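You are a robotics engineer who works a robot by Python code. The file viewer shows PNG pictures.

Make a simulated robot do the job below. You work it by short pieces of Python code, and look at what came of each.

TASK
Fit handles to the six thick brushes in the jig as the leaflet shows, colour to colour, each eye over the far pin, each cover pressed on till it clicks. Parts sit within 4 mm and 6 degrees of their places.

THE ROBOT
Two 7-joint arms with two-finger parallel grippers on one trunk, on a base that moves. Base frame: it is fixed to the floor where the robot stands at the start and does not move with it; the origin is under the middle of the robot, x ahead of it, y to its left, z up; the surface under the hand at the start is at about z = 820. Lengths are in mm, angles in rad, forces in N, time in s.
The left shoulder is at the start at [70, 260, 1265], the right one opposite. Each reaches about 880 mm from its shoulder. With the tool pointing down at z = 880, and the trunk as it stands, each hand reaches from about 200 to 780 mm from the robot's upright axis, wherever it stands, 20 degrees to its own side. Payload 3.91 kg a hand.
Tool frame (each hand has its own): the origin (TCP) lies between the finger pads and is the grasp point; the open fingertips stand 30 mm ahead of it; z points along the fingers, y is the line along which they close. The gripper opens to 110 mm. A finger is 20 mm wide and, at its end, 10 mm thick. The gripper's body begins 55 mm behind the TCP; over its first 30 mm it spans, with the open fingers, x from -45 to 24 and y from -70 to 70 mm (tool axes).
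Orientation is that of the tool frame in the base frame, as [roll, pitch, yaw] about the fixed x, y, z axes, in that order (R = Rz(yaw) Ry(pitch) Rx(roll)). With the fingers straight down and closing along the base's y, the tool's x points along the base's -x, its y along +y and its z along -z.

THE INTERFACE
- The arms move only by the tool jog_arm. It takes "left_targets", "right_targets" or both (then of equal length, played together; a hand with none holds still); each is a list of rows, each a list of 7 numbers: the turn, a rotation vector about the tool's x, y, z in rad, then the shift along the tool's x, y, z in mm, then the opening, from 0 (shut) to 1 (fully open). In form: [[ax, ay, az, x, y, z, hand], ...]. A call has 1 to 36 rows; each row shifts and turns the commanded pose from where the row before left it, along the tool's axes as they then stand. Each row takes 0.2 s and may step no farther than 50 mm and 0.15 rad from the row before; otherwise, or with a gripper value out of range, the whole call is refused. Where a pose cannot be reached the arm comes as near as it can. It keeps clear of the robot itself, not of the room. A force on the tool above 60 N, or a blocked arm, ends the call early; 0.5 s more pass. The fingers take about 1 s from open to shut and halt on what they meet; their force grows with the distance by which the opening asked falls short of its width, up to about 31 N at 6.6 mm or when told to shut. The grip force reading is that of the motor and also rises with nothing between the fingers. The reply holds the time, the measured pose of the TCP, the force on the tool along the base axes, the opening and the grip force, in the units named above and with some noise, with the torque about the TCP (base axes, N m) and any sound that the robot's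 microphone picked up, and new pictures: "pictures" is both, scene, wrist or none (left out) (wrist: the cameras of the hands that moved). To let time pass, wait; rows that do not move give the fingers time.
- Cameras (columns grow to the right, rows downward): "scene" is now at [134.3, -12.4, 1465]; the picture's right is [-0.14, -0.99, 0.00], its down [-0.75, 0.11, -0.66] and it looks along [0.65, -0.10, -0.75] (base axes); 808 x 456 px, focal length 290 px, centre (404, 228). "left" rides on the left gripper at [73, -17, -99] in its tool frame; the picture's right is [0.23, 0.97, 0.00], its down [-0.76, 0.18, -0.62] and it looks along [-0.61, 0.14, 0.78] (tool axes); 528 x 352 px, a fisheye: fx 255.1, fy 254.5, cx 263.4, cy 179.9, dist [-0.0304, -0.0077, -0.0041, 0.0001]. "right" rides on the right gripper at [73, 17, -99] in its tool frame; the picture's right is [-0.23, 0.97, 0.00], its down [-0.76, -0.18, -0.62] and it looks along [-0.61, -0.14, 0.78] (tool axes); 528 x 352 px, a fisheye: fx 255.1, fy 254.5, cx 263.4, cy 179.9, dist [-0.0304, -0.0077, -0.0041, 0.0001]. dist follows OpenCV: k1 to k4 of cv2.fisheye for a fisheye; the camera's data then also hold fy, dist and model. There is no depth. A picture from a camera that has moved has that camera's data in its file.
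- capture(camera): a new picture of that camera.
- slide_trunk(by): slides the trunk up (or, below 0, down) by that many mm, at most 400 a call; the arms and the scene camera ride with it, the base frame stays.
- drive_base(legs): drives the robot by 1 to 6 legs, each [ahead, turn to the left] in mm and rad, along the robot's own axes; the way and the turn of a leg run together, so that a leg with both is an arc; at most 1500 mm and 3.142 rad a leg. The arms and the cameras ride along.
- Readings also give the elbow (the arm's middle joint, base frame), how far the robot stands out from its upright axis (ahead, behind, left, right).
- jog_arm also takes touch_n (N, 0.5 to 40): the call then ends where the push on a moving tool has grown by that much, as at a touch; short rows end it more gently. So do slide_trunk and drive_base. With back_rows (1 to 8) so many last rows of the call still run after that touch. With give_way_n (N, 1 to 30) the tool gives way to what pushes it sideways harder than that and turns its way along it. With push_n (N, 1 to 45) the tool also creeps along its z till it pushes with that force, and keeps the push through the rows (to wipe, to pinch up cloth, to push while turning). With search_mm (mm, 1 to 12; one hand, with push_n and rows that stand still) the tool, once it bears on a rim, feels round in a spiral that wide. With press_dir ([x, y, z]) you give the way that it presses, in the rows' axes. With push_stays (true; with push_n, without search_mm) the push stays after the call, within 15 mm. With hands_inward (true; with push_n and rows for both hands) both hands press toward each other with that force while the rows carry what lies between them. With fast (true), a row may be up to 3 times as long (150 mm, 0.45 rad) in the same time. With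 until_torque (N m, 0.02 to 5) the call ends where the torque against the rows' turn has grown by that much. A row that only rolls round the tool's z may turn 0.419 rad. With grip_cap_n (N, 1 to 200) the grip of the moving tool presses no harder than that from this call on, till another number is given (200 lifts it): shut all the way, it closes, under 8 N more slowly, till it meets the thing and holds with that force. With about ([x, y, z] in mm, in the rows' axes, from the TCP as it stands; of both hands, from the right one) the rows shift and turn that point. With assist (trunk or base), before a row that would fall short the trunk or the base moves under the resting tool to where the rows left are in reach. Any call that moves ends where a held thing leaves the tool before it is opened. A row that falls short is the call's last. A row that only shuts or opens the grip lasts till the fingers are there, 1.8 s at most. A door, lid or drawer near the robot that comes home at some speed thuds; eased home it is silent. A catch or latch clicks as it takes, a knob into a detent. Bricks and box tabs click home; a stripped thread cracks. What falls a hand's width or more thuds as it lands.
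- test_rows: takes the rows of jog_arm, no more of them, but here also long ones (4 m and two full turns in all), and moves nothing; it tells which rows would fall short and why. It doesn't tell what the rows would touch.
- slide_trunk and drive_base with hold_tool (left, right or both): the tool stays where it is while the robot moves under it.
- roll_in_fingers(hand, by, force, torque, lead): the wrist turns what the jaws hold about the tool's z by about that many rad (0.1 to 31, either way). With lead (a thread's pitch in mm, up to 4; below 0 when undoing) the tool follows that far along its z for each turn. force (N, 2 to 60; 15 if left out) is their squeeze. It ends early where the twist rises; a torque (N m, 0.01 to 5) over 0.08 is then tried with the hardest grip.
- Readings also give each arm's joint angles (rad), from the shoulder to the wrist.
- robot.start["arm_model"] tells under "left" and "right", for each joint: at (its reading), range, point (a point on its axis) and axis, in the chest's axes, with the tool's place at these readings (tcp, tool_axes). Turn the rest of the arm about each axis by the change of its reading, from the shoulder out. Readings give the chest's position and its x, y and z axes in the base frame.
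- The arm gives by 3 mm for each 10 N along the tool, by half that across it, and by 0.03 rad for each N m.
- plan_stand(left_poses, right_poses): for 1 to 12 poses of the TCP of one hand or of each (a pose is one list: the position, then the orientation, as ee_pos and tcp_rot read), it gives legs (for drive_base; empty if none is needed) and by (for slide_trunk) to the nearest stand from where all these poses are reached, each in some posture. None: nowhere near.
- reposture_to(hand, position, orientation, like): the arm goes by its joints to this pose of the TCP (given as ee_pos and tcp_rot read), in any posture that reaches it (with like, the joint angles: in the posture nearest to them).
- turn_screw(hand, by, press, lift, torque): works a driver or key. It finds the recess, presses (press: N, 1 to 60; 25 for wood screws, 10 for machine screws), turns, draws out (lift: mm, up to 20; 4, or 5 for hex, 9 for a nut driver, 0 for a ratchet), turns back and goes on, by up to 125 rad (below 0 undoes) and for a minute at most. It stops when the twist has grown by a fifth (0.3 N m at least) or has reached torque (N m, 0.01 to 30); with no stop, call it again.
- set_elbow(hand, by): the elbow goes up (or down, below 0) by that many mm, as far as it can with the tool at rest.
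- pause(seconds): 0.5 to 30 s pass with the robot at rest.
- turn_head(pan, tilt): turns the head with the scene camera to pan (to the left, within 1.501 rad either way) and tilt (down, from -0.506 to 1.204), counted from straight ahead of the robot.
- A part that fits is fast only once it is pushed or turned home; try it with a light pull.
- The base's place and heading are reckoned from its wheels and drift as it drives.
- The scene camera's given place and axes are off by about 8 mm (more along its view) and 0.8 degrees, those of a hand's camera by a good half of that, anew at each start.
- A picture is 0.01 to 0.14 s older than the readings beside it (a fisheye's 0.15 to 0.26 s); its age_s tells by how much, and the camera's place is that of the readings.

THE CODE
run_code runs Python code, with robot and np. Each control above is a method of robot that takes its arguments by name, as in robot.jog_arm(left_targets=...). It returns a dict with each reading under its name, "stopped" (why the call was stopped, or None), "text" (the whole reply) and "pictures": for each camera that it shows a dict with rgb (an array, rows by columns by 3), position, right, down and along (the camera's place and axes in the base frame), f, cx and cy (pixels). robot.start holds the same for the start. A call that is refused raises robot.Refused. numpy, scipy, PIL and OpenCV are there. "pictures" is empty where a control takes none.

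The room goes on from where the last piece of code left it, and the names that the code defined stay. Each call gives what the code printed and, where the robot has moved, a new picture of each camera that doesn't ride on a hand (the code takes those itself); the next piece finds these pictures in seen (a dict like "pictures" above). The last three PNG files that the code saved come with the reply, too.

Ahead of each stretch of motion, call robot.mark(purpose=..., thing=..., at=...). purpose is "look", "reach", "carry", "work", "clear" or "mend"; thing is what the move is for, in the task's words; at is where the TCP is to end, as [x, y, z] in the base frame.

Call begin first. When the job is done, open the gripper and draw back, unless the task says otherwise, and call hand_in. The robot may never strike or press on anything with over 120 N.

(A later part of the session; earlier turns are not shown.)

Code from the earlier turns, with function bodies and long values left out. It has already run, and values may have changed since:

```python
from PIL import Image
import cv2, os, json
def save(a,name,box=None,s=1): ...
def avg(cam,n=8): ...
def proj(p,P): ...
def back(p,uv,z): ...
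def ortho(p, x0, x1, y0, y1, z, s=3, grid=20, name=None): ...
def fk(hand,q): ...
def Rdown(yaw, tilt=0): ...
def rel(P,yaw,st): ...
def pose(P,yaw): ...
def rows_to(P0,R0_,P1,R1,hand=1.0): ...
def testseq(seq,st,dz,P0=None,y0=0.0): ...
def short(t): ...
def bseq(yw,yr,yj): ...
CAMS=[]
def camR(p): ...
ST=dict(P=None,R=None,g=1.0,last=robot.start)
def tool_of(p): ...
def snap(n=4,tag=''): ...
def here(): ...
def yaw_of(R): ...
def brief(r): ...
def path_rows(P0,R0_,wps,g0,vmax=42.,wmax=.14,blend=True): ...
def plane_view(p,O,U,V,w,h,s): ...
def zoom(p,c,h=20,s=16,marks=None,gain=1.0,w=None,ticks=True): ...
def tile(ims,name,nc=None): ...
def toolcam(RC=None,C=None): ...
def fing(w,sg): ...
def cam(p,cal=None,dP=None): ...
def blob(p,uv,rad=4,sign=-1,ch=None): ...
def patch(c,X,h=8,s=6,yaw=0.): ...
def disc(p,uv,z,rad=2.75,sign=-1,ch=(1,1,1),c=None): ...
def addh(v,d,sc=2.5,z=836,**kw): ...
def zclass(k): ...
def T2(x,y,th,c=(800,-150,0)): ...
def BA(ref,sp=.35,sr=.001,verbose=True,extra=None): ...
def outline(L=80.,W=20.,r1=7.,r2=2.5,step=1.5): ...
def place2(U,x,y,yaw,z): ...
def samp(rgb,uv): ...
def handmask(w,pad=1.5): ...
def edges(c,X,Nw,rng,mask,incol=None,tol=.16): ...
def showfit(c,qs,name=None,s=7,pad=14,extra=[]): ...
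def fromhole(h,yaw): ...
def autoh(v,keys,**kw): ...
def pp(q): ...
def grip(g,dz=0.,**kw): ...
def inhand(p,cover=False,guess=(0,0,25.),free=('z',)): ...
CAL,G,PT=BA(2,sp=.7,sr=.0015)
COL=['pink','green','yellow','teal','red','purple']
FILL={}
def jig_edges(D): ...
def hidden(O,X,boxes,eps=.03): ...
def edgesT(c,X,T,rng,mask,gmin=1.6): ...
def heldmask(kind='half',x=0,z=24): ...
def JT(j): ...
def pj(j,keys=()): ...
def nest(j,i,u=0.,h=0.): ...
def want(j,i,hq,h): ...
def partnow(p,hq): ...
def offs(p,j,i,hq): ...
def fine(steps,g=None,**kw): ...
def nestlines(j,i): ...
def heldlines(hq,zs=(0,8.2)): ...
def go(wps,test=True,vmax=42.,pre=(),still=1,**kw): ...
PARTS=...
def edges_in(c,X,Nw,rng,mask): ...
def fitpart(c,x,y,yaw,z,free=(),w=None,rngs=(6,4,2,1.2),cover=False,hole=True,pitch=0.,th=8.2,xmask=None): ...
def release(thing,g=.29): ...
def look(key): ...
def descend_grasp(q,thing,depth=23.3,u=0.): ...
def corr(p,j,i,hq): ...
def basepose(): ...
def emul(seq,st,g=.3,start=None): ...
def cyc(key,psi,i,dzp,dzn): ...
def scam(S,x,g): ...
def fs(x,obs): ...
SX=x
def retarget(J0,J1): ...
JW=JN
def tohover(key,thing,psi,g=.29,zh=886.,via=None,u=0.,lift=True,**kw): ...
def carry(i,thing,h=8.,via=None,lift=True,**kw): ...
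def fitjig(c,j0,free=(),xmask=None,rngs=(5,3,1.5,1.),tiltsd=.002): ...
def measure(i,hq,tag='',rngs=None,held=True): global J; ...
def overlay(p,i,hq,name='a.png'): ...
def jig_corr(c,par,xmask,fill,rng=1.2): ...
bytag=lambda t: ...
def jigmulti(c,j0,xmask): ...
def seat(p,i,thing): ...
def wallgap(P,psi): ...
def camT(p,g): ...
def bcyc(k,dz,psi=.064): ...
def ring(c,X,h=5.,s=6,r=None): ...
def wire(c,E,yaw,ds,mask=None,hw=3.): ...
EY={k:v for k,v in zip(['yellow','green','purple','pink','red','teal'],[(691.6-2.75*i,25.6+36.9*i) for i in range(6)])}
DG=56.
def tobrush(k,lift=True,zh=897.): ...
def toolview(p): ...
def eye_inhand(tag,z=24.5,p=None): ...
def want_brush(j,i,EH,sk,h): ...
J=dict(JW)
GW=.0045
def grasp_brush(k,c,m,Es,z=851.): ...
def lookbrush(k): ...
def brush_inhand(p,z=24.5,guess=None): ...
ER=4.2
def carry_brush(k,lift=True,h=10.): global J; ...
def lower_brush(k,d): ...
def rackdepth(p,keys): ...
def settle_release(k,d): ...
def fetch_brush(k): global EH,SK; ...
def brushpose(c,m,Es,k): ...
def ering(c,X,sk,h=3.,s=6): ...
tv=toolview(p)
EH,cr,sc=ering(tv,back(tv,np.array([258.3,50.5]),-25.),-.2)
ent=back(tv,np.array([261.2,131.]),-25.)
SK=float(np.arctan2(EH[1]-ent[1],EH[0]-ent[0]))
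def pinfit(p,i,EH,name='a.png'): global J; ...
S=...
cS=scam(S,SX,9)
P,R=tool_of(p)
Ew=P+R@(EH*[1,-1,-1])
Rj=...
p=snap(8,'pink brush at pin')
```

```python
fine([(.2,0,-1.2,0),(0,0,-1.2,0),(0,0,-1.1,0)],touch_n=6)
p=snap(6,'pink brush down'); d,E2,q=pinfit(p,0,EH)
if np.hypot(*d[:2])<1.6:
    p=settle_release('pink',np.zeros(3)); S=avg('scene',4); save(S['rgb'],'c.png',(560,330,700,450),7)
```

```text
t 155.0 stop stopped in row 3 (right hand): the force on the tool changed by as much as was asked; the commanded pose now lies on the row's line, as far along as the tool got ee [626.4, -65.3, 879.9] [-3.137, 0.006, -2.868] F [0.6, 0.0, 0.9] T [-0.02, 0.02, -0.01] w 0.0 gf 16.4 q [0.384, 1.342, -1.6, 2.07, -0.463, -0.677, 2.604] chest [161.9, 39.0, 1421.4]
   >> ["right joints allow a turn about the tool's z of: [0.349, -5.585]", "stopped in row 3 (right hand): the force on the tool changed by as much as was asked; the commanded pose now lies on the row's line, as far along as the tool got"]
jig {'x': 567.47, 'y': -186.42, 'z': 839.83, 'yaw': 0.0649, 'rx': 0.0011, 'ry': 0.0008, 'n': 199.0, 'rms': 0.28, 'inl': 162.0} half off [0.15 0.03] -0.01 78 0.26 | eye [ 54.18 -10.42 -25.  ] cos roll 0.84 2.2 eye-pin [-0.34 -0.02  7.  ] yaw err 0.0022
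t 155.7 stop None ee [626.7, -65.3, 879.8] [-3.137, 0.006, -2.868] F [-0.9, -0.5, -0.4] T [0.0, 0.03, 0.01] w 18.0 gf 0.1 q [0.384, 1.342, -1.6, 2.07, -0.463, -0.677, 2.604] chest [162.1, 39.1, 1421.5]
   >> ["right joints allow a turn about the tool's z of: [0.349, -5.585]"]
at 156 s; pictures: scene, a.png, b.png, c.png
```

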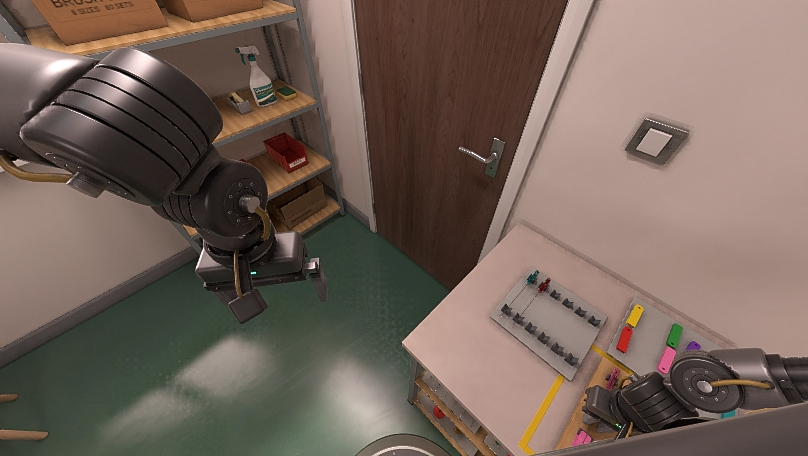

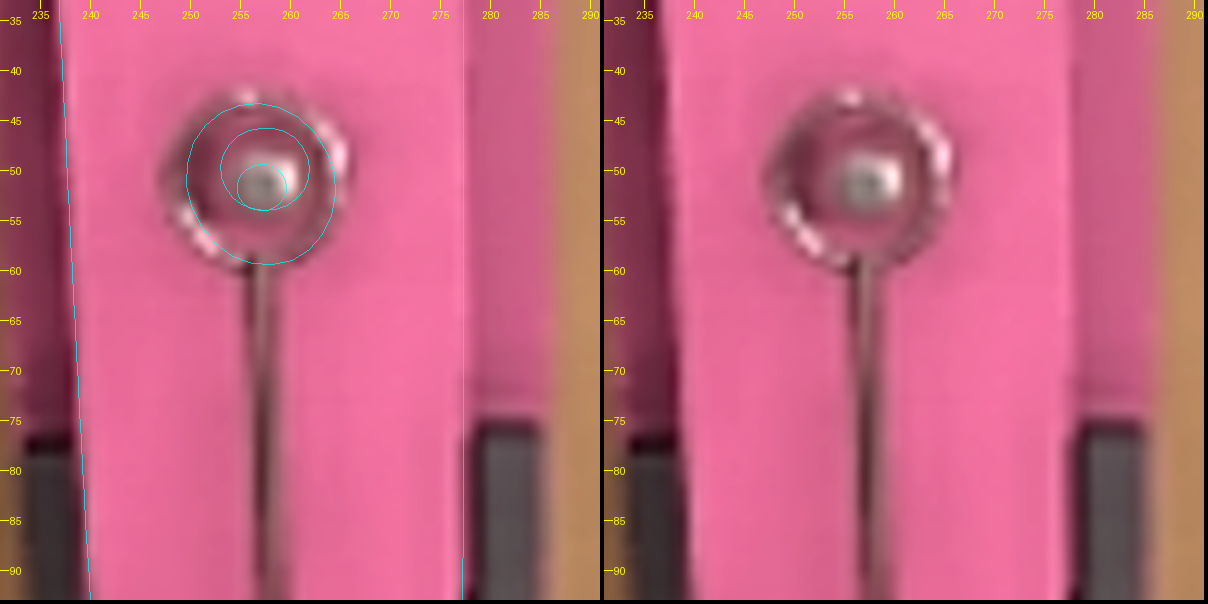

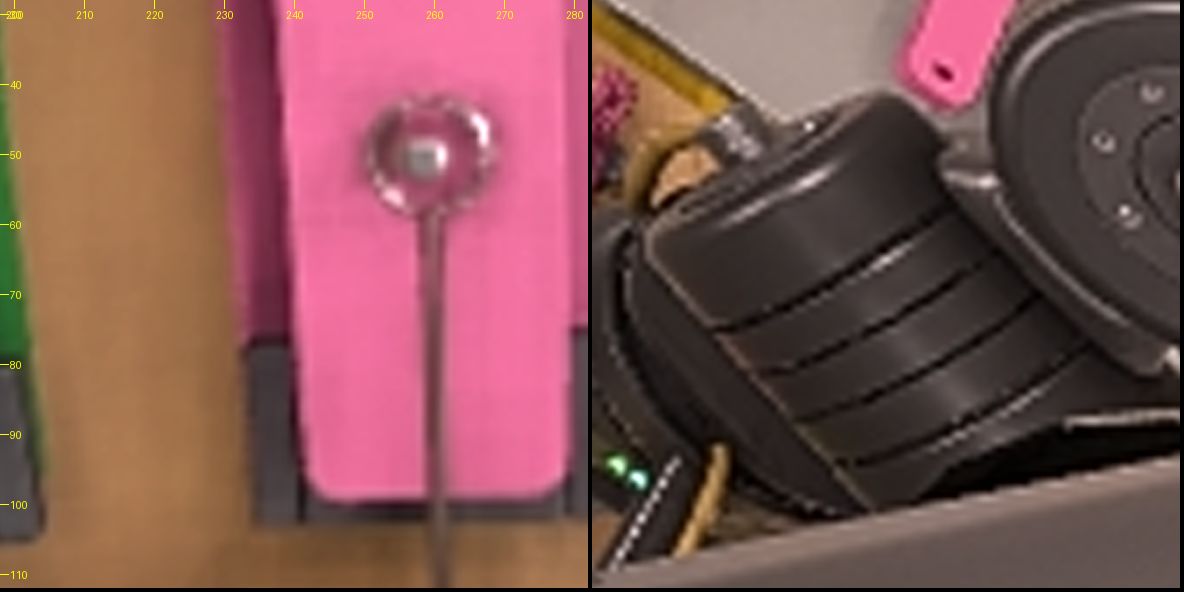

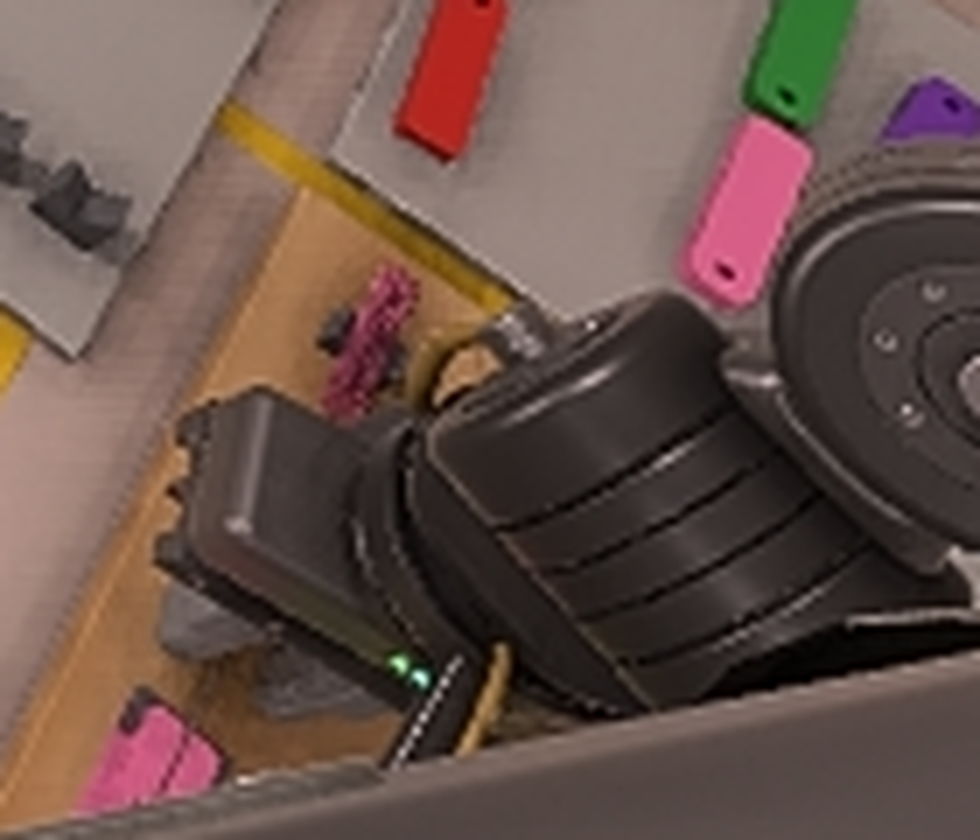

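```python
import inspect
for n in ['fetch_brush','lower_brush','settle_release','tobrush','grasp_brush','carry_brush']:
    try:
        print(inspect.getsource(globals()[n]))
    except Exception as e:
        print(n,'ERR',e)
print(EY); print(PARTS); print(ST); print(here()); print(FILL)
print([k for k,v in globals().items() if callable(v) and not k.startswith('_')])
```

```text
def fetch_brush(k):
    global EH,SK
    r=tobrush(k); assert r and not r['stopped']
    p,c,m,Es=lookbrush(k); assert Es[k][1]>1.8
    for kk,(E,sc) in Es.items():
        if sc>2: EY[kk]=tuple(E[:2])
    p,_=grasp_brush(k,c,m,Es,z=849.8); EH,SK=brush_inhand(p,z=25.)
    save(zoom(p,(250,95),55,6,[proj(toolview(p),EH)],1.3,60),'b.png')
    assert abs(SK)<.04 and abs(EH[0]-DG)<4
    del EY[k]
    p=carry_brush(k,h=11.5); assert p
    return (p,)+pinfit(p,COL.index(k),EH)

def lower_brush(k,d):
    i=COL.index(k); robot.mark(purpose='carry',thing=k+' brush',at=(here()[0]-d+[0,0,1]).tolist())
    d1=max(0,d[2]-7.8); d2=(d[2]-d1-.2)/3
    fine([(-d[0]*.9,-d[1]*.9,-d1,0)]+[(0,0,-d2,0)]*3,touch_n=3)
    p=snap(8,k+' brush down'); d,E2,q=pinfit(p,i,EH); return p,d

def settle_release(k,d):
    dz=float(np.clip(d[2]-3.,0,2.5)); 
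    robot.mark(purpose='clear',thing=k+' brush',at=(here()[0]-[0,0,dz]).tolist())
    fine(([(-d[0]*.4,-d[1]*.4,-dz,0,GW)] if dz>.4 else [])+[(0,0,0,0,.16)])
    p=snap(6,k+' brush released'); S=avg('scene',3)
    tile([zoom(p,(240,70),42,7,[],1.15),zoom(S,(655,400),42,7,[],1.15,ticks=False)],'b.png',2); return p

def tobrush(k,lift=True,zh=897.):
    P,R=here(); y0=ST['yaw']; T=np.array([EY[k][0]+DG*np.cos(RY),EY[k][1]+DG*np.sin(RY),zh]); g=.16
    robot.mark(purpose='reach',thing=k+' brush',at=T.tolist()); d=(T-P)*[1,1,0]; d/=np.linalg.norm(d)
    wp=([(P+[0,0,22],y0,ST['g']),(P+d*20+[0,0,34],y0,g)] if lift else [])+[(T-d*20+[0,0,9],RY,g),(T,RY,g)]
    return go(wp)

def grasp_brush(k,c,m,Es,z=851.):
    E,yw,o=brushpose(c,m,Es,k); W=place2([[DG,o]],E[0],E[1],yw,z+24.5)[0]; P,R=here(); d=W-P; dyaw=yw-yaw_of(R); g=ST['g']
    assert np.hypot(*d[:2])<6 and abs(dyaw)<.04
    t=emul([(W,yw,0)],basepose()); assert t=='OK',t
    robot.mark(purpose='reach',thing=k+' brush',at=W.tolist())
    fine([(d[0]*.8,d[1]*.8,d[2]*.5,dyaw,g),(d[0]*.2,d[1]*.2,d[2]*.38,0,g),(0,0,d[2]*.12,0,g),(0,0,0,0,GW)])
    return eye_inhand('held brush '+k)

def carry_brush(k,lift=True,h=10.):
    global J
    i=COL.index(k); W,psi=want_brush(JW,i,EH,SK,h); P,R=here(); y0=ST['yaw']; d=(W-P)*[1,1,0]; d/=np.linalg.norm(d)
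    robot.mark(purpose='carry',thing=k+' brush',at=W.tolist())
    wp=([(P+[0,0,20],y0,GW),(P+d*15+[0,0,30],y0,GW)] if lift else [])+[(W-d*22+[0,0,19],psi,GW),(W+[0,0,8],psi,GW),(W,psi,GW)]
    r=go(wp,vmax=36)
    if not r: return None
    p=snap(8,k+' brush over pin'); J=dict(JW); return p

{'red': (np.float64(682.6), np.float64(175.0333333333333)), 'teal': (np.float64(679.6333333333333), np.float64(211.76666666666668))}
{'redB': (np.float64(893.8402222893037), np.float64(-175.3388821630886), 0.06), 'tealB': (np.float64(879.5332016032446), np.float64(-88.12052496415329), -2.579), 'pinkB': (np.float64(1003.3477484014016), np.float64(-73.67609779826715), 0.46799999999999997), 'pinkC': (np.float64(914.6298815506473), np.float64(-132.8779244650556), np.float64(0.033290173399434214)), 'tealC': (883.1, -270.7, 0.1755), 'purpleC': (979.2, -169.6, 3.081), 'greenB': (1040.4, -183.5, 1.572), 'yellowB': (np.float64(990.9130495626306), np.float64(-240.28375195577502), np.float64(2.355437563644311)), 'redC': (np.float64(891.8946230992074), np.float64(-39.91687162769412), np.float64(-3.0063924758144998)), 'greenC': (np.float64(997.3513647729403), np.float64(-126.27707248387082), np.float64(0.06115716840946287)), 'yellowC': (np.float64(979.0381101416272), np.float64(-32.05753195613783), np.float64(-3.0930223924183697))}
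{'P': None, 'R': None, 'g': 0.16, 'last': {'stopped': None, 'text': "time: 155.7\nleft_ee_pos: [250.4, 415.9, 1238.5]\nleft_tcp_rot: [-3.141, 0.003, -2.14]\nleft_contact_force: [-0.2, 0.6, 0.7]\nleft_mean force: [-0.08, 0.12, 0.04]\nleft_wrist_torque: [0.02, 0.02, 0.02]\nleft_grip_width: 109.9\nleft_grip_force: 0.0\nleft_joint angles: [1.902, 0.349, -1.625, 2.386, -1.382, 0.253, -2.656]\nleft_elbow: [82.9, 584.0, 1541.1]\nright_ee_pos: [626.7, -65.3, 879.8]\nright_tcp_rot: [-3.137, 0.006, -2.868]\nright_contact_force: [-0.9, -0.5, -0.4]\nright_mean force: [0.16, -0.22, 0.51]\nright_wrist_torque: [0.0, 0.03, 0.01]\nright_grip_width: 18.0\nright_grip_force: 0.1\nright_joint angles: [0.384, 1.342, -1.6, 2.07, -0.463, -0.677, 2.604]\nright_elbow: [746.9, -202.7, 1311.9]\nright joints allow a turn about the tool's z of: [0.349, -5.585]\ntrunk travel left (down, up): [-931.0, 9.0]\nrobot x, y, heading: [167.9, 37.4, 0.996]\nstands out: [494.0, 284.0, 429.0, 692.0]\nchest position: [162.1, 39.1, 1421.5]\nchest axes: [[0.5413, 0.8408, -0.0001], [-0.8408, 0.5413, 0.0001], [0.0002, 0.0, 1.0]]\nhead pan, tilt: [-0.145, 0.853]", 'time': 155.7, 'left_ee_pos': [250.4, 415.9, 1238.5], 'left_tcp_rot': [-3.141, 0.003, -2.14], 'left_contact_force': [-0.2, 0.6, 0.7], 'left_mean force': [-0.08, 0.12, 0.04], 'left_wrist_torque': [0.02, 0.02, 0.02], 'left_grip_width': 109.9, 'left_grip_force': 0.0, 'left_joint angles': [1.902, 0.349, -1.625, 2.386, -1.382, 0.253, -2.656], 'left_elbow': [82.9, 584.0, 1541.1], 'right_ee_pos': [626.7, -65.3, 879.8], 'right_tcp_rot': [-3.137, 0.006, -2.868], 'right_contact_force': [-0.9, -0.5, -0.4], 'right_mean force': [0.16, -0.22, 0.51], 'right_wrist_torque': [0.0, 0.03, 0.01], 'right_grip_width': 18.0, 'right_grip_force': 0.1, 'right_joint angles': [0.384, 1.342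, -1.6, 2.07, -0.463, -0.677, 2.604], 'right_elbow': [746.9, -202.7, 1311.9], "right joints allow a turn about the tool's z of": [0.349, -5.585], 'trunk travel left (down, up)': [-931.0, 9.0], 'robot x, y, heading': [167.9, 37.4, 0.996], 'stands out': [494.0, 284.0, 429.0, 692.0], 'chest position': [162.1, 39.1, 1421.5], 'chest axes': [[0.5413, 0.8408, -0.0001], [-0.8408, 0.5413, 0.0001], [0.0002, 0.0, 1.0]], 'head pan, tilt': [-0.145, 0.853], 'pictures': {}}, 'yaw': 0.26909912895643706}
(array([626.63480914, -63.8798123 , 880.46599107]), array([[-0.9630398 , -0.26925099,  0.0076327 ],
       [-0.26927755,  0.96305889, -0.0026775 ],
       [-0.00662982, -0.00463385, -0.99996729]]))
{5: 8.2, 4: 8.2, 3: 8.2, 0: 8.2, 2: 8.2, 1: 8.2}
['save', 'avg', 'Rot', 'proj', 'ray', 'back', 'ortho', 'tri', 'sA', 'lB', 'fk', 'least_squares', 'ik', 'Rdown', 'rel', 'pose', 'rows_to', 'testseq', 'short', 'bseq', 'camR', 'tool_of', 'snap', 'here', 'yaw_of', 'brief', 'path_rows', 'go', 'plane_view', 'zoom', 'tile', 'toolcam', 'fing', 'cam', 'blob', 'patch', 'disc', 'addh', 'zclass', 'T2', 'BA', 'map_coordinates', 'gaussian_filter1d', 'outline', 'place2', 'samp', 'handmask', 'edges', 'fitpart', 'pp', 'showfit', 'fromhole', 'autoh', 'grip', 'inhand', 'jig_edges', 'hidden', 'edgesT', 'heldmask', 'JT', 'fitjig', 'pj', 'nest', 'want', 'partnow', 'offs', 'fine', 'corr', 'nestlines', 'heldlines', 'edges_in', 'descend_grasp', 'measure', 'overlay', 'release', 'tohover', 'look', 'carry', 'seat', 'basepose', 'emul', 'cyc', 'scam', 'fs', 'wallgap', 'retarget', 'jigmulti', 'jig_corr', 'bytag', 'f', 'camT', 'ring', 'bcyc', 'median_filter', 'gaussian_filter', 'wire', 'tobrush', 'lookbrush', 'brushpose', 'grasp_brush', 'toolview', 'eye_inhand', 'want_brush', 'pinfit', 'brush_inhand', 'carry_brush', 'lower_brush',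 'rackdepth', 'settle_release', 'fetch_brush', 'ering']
at 156 s; pictures: none, as the robot has not moved
```

```python
print({k:v for k,v in JW.items() if np.size(v)<8})
```

```text
{'x': 567.8, 'y': -186.5, 'z': 839.3, 'yaw': 0.0635, 'rx': 0, 'ry': 0, 'pitch': 47.0}
at 156 s; pictures: none, as the robot has not moved
```

```python
p,d,E2,q=fetch_brush('red')
```

```text
t 158.2 stop None ee [740.2, 177.7, 896.8] [3.138, -0.002, -3.069] F [-0.3, -0.2, -0.4] T [-0.03, -0.03, 0.01] w 18.0 gf 0.1 q [0.768, 0.918, -1.237, 1.541, -1.201, -0.44, 2.953] chest [162.5, 38.0, 1419.9]
   >> ["right joints allow a turn about the tool's z of: [0.0, -6.283]"]
   cam-derived [740.1 178.6 896.5] 0.0706 zaxis [-0.0029  0.0032 -1.    ] rows 10
   red [677.77 177.03 851.  ] 0.6
   teal [676.47 212.93 851.  ] 0.47
Traceback (most recent call last):
  File "code99", line 1, in <module>
    p,d,E2,q=fetch_brush('red')
             ~~~~~~~~~~~^^^^^^^
  File "code89", line 9, in fetch_brush
    p,c,m,Es=lookbrush(k); assert Es[k][1]>1.8
                                  ^^^^^^^^^^^^
AssertionError
at 158 s; pictures: scene
```

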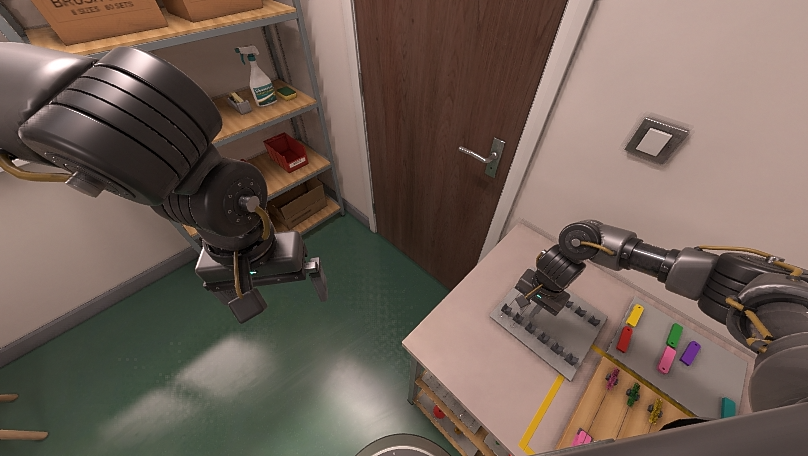

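```python
p=CAMS[-1]; c=cam(p)
pts=[proj(c,np.array([*EY[k],851.])) for k in EY]
print(pts)
save(cv2.resize(p['rgb'],None,fx=2.4,fy=2.4,interpolation=cv2.INTER_CUBIC),'a.png')
save(zoom(p,pts[0]+[30,20],70,6,pts,1.3),'b.png')
```

```text
[array([238.91424599,  44.86294886]), array([303.87972361,  30.7899545 ])]
at 158 s; pictures: a.png, b.png
```

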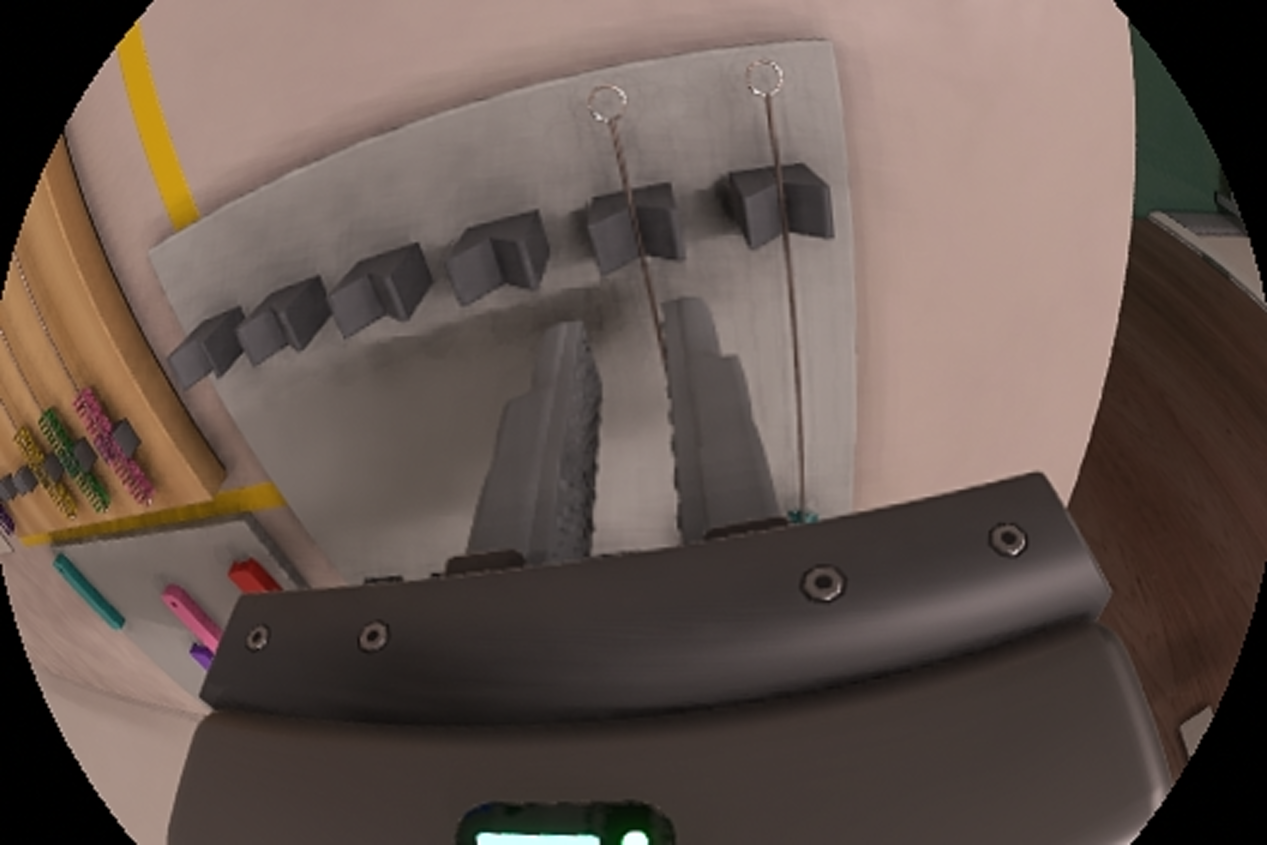

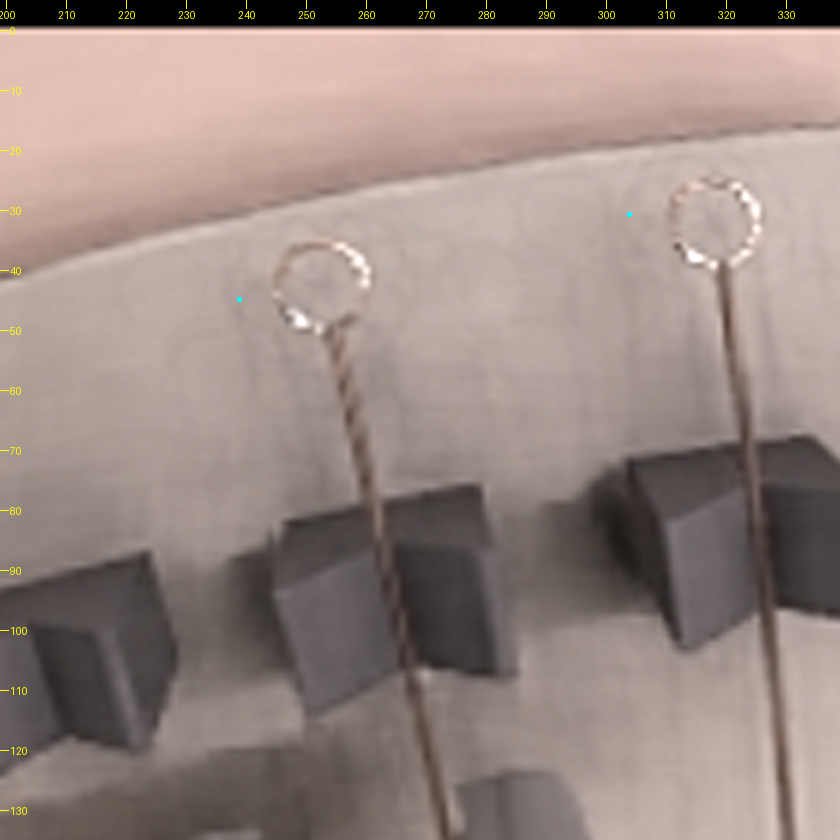

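```python
p=CAMS[-1]; c=cam(p)
for uv in ([252.5,42.5],[318,31.5]):
    X=back(c,np.array(uv),851.); print(X, ring(c,X))
hv=[q_ for q_ in CAMS if q_['tag'].startswith('hover brush')]
print([(q_['id'],q_['tag'],q_['ee'].tolist(),q_['base']) for q_ in hv])
```

```text
[682.64616459 182.67725747 851.        ] (array([682.64616459, 182.67725747, 851.        ]), 2.6467490196228027)
[680.70477741 219.65403623 851.        ] (array([681.03811074, 219.65403623, 851.        ]), 2.6678202152252197)
[(40, 'hover brush yellow', [745.5, 27.6, 899.1], [168.0, 37.4, 0.996]), (49, 'hover brush green', [746.9, 65.8, 898.9], [167.9, 37.4, 0.996]), (55, 'hover brush purple', [741.1, 102.9, 896.6], [167.9, 37.4, 0.996]), (61, 'hover brush pink', [738.4, 139.7, 893.8], [167.9, 37.4, 0.996]), (68, 'hover brush red', [740.2, 177.7, 896.8], [167.9, 37.4, 0.996])]
at 158 s; pictures: none, as the robot has not moved
```

```python
ims=[]
for q_ in hv[2:]:
    ortho(cam(q_),660,790,10,250,851.,s=3,name='t.png'); ims.append(np.array(Image.open('t.png').convert('RGB')))
tile(ims,'a.png',1)
ims=[]
for q_ in hv[2:]:
    ortho(cam(q_),650,790,-10,270,826.,s=3,name='t.png'); ims.append(np.array(Image.open('t.png').convert('RGB')))
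tile(ims,'b.png',1)
import os; os.remove('t.png')
```

```text
at 158 s; pictures: a.png, b.png
```

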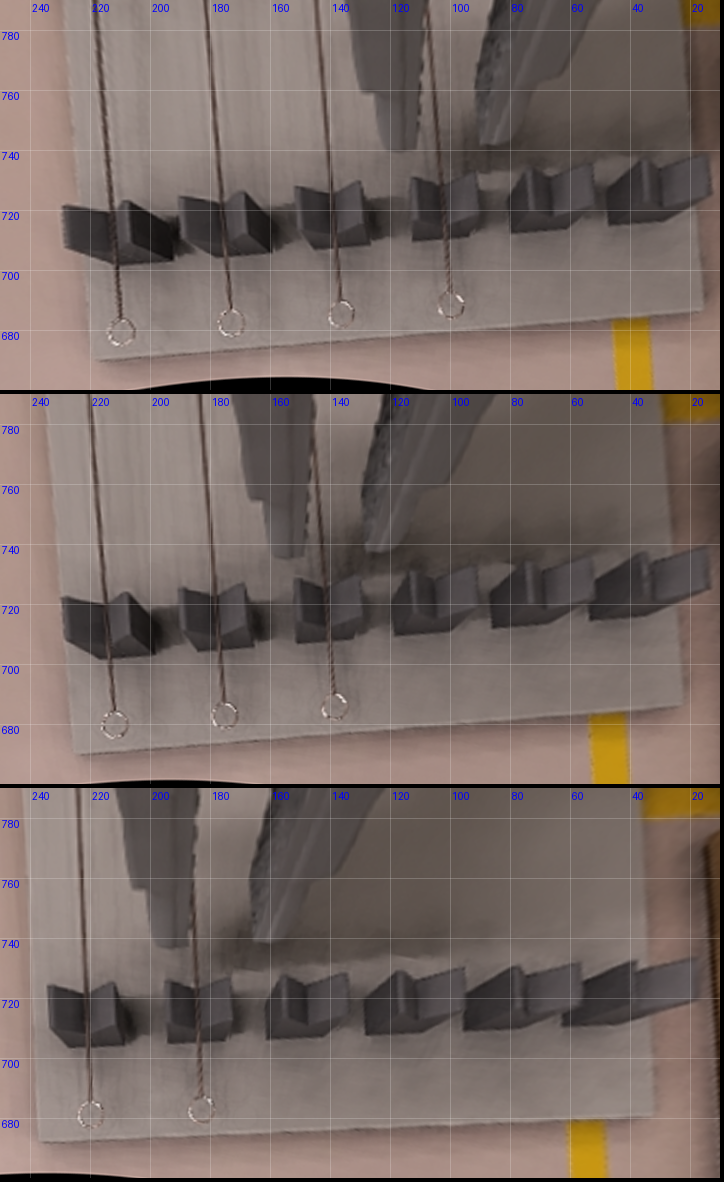

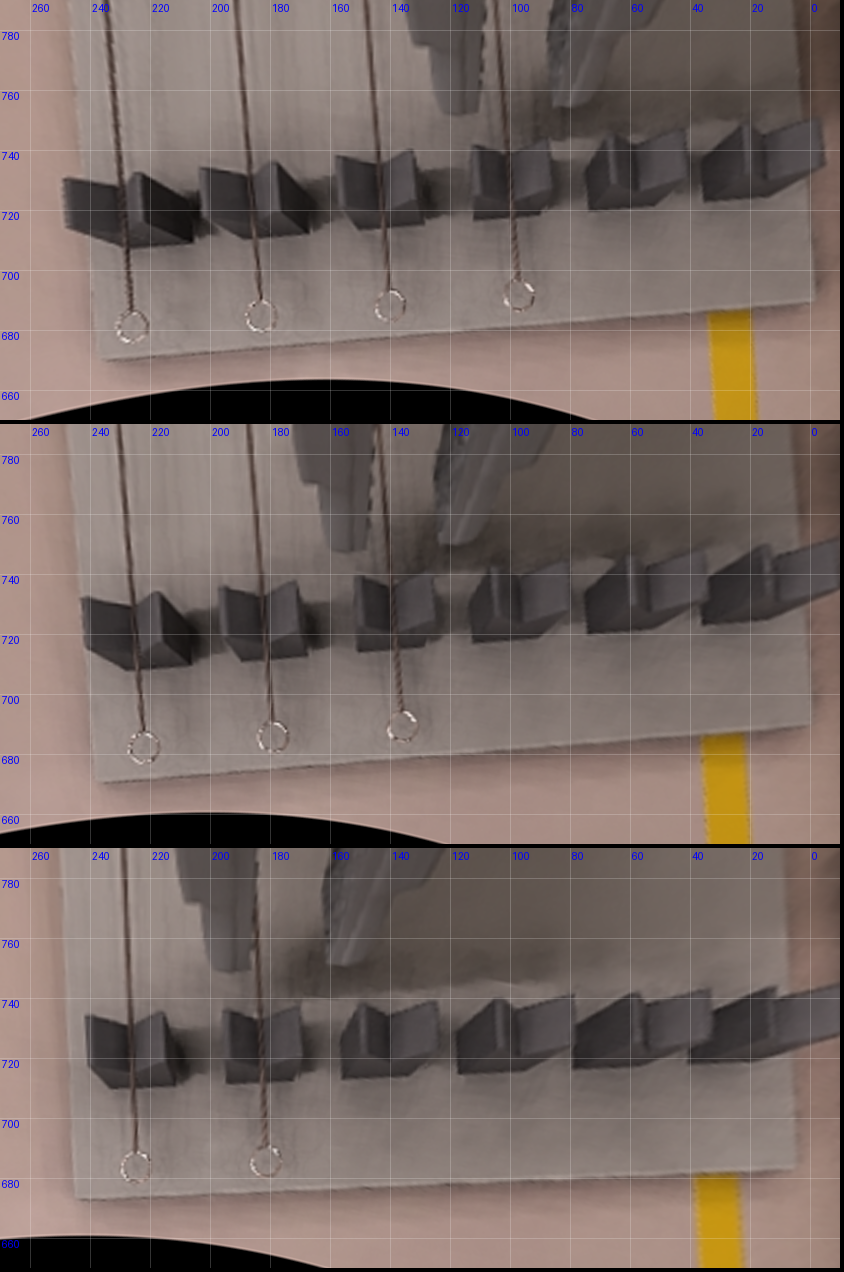

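```python
p=CAMS[-1]; c=cam(p); m=handmask(p['w'],2)
Es={'red':ring(c,np.array([682.6,182.7,851.])),'teal':ring(c,np.array([681,219.6,851.]))}
for k,(E,sc) in Es.items():
    w=wire(c,E,.035,[10,14,18,46,50,55,60,65,70,80,90,100],m,hw=2.5); print(k,E.round(2),w.round(2).tolist())
    EY[k]=tuple(E[:2])
print(np.arctan2(Es['red'][0][0]-Es['teal'][0][0],Es['teal'][0][1]-Es['red'][0][1]))
# after the pink grasp
ims=[]
for q_ in CAMS[61:65]:
    print(q_['id'],q_['tag'],q_['ee'],q_['w'])
    ims.append(ortho(cam(q_),660,790,90,250,851.,s=3))
tile(ims,'a.png',2)
```

```text
red [682.77 182.7  851.  ] [[10.0, -0.0, 38.23], [14.0, -0.0, 43.82], [18.0, -0.0, 43.59], [46.0, 0.2, 36.21]]
teal [681.  219.6 851. ] [[10.0, -0.2, 65.67], [14.0, -0.2, 52.49], [18.0, -0.0, 49.12], [46.0, 0.2, 70.99], [50.0, 0.3, 65.17], [55.0, 0.3, 74.26], [60.0, 0.3, 92.86], [65.0, 0.4, 92.38], [70.0, 0.4, 85.73], [80.0, 0.4, 96.07], [90.0, 0.5, 87.43]]
0.04784061400090472
61 hover brush pink [738.4 139.7 893.8] 17.2
62 held brush pink [740.5 145.9 874.8] 0.0
63 lifted pink [740.7 143.1 905. ] 0.0
64 pink brush over pin [626.8 -65.7 884.9] 0.0
at 158 s; pictures: a.png
```

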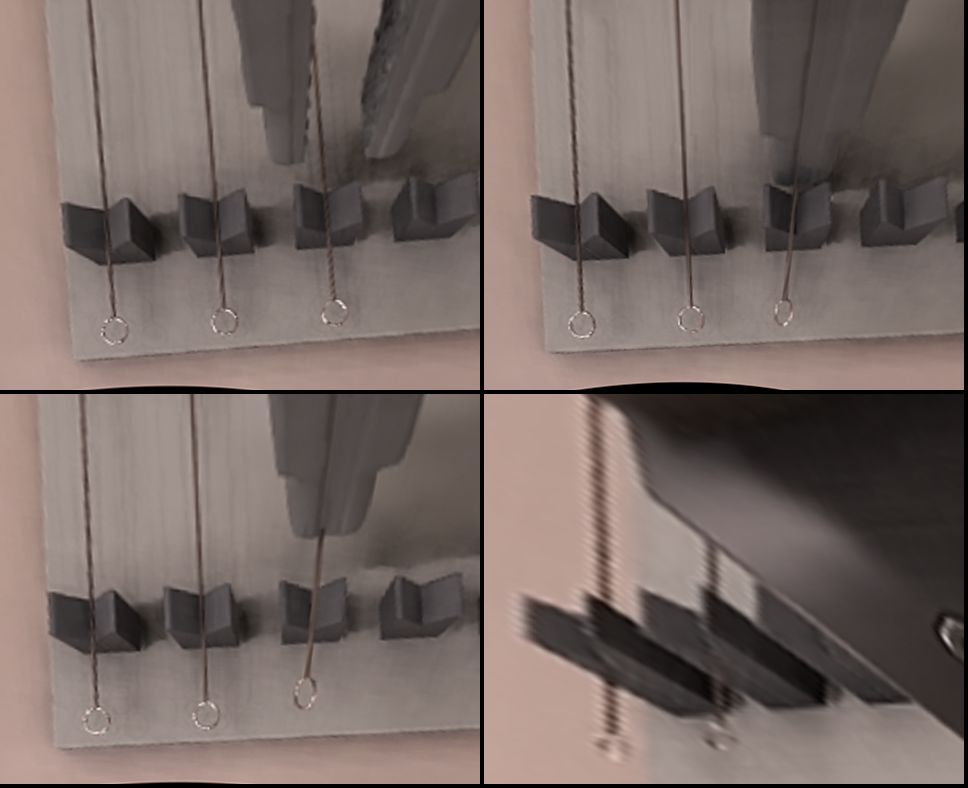

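```python
RY=.042
def down_to_brush(k,E,yw,z=849.8):
    W=place2([[DG,0]],E[0],E[1],yw,z+24.5)[0]; P,R=here(); d=W-P; dyaw=yw-yaw_of(R); g=ST['g']
    assert np.hypot(*d[:2])<6 and abs(dyaw)<.04
    t=emul([(W,yw,0)],basepose()); assert t=='OK',t
    robot.mark(purpose='reach',thing=k+' brush',at=W.tolist())
    fine([(d[0]*.8,d[1]*.8,d[2]*.5,dyaw,g),(d[0]*.2,d[1]*.2,d[2]*.38,0,g),(0,0,d[2]*.12,0,g)])
    p=snap(8,'round wire '+k); tv=toolview(p); E2,sc=ring(tv,np.array([DG,0,-23.3]),h=6)
    w=wire(tv,E2,np.pi,[10,14,18,42,46,50,55,60,65,70],handmask(p['w'],2),hw=2.5); print(E2.round(2),sc,w.round(2).tolist())
    save(zoom(p,(260,120),70,6,[proj(tv,np.array([[u,0,-23.3] for u in np.linspace(-20,60,9)]))],1.3,60),'b.png'); return p,E2,w
p,E2,w=down_to_brush('red',Es['red'][0],RY)
```

```text
Traceback (most recent call last):
  File "code104", line 11, in <module>
    p,E2,w=down_to_brush('red',Es['red'][0],RY)
           ~~~~~~~~~~~~~^^^^^^^^^^^^^^^^^^^^^^^
  File "code104", line 4, in down_to_brush
    assert np.hypot(*d[:2])<6 and abs(dyaw)<.04
           ^^^^^^^^^^^^^^^^^^^^^^^^^^^^^^^^^^^^
AssertionError
at 158 s; pictures: none, as the robot has not moved
```

```python
def down_to_brush(k,E,yw,z=849.8):
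    W=place2([[DG,0]],E[0],E[1],yw,z+24.5)[0]; P,R=here(); d=W-P; dyaw=yw-yaw_of(R); g=ST['g']
    assert np.hypot(*d[:2])<8 and abs(dyaw)<.04
    t=emul([(W,yw,0)],basepose()); assert t=='OK',t
    robot.mark(purpose='reach',thing=k+' brush',at=W.tolist())
    fine([(d[0]*.8,d[1]*.8,d[2]*.42,dyaw,g),(d[0]*.2,d[1]*.2,d[2]*.42,0,g),(0,0,d[2]*.16,0,g)])
    p=snap(8,'round wire '+k); tv=toolview(p); E2,sc=ring(tv,np.array([DG,0,-23.3]),h=6)
    w=wire(tv,E2,np.pi,[10,14,18,42,46,50,55,60,65,70],handmask(p['w'],2),hw=2.5); print(E2.round(2),sc,w.round(2).tolist())
    save(zoom(p,(260,120),70,6,[proj(tv,np.array([[u,0,-23.3] for u in np.linspace(-20,60,9)]))],1.3,60),'b.png'); return p,E2,w
p,E2,w=down_to_brush('red',Es['red'][0],RY)
```

```text
t 159.2 stop None ee [738.7, 183.4, 873.1] [3.14, -0.004, -3.094] F [0.1, -0.2, -0.3] T [0.06, 0.03, 0.03] w 18.0 gf 0.1 q [0.745, 0.874, -1.243, 1.457, -1.152, -0.445, 2.922] chest [162.5, 38.0, 1419.9]
   >> ["right joints allow a turn about the tool's z of: [0.175, -6.283]"]
[ 56.33   0.5  -23.3 ] 2.9677772521972656 [[10.0, -0.3, 40.05], [14.0, -0.2, 36.85], [18.0, -0.2, 32.45], [42.0, 0.2, 21.56], [46.0, 0.1, 21.44], [50.0, -0.1, 15.33], [55.0, 1.6, 11.26], [60.0, -0.0, 21.58], [65.0, -0.0, 46.17], [70.0, -0.0, 52.37]]
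at 159 s; pictures: scene, b.png
```

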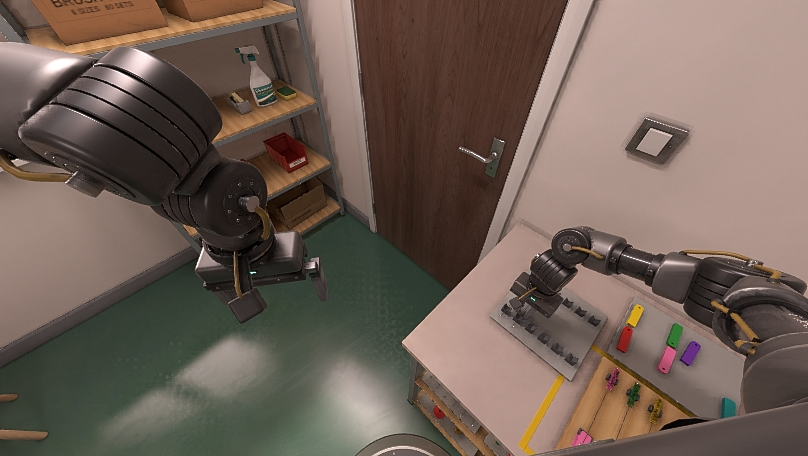

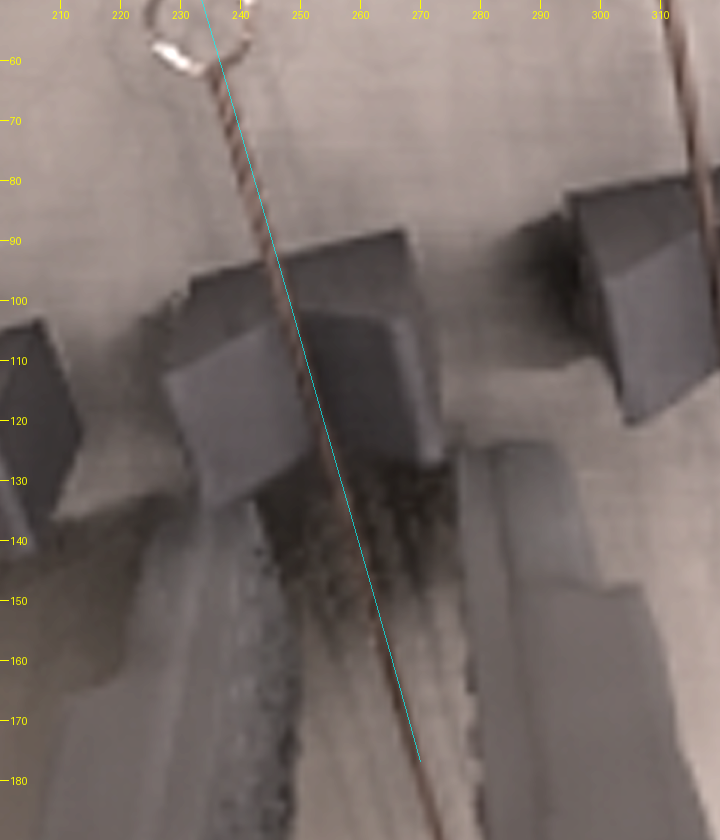

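```python
def close_and_carry(k):
    global EH,SK
    fine([(0,0,0,0,GW)])
    p=snap(8,'held brush '+k); EH,SK=brush_inhand(p,z=25.)
    save(zoom(p,(250,95),55,6,[proj(toolview(p),EH)],1.3,60),'b.png')
    assert abs(SK)<.04 and abs(EH[0]-DG)<4
    del EY[k]
    p=carry_brush(k,h=11.5); assert p
    return (p,)+pinfit(p,COL.index(k),EH)
p,d,E2,q=close_and_carry('red')
```

```text
t 160.6 stop None ee [738.8, 183.1, 873.4] [3.142, -0.004, -3.094] F [-0.9, -1.0, 0.7] T [-0.02, 0.04, -0.01] w 0.1 gf 13.7 q [0.745, 0.874, -1.241, 1.459, -1.154, -0.443, 2.922] chest [162.4, 38.2, 1420.0]
   >> ["right joints allow a turn about the tool's z of: [0.175, -6.283]"]
eye [ 55.83  -0.5  -25.  ] 3.1 skew -0.009 wire [-0.2 -0.2 -0.1  0.1  1.8 -3. ] [-0.048  0.821]
t 164.3 stop None ee [637.3, -253.3, 882.0] [3.136, 0.007, -3.068] F [0.2, -0.1, 0.0] T [-0.01, -0.04, -0.01] w 0.1 gf 13.5 q [-0.293, 1.506, -1.494, 1.864, 0.237, -0.349, 2.409] chest [161.3, 38.8, 1423.5]
   >> ["right joints allow a turn about the tool's z of: [0.524, -5.411]"]
   cam-derived [ 637.5 -252.4  882.6] 0.0703 zaxis [ 0.0039  0.0042 -1.    ] rows 16
jig {'x': 567.27, 'y': -186.03, 'z': 839.64, 'yaw': 0.0622, 'rx': -0.0012, 'ry': 0.0003, 'n': 193.0, 'rms': 0.16, 'inl': 179.0} half off [-0.45  0.18] -0.001 81 0.16 | eye [ 56.    -0.67 -25.  ] cos roll 0.92 3.9 eye-pin [-1.49 -0.09  9.49] yaw err -0.0008
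at 164 s; pictures: scene, b.png, a.png
```

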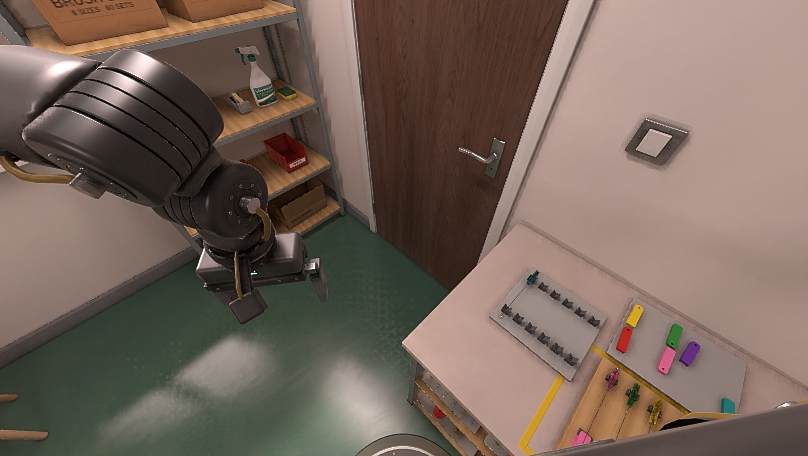

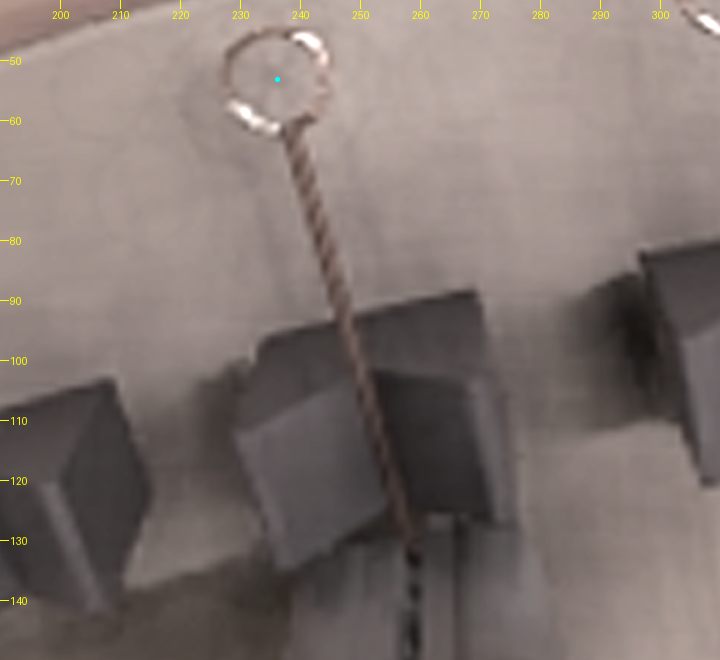

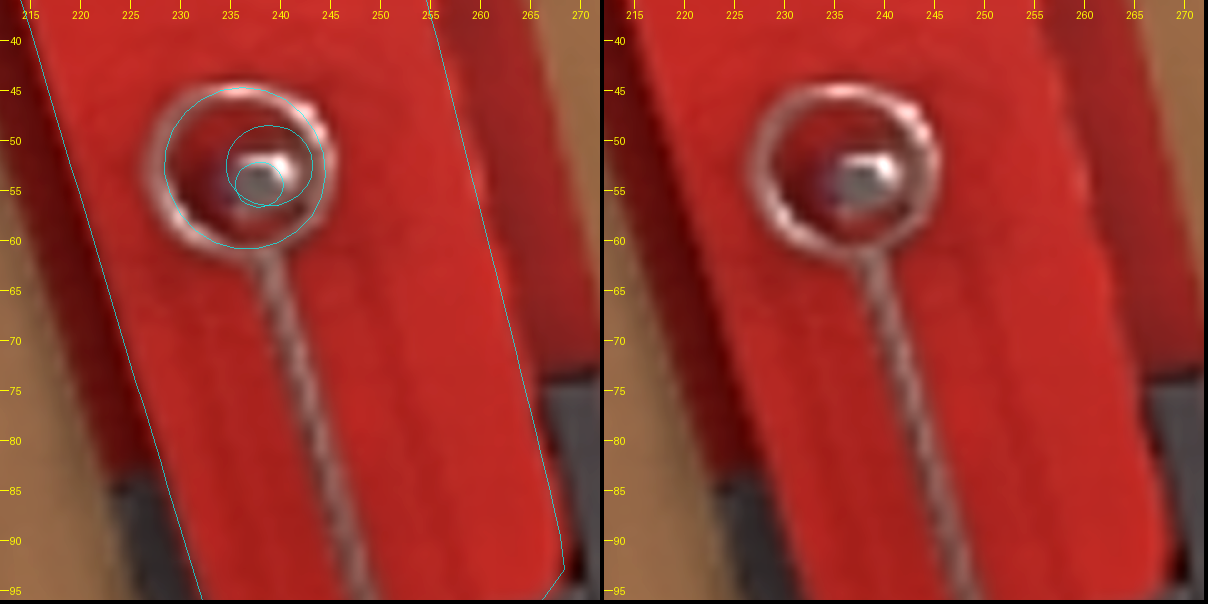

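```python
p,d=lower_brush('red',d)
```

```text
t 165.8 stop stopped in row 4 (right hand): the force on the tool changed by as much as was asked; the commanded pose now lies on the row's line, as far along as the tool got ee [639.1, -253.3, 877.9] [3.138, 0.003, -3.07] F [-0.4, -0.9, 0.9] T [0.01, -0.02, -0.05] w 0.1 gf 13.3 q [-0.29, 1.492, -1.489, 1.847, 0.227, -0.344, 2.414] chest [161.5, 38.5, 1423.4]
   >> ["right joints allow a turn about the tool's z of: [0.524, -5.411]", "stopped in row 4 (right hand): the force on the tool changed by as much as was asked; the commanded pose now lies on the row's line, as far along as the tool got"]
jig {'x': 567.66, 'y': -186.85, 'z': 840.32, 'yaw': 0.0635, 'rx': -0.002, 'ry': 0.0015, 'n': 184.0, 'rms': 0.18, 'inl': 171.0} half off [-0.35  0.01] -0.001 81 0.15 | eye [ 56.    -0.67 -25.  ] cos roll 0.92 3.6 eye-pin [-0.88  0.35  3.51] yaw err -0.0027
at 166 s; pictures: scene, a.png
```

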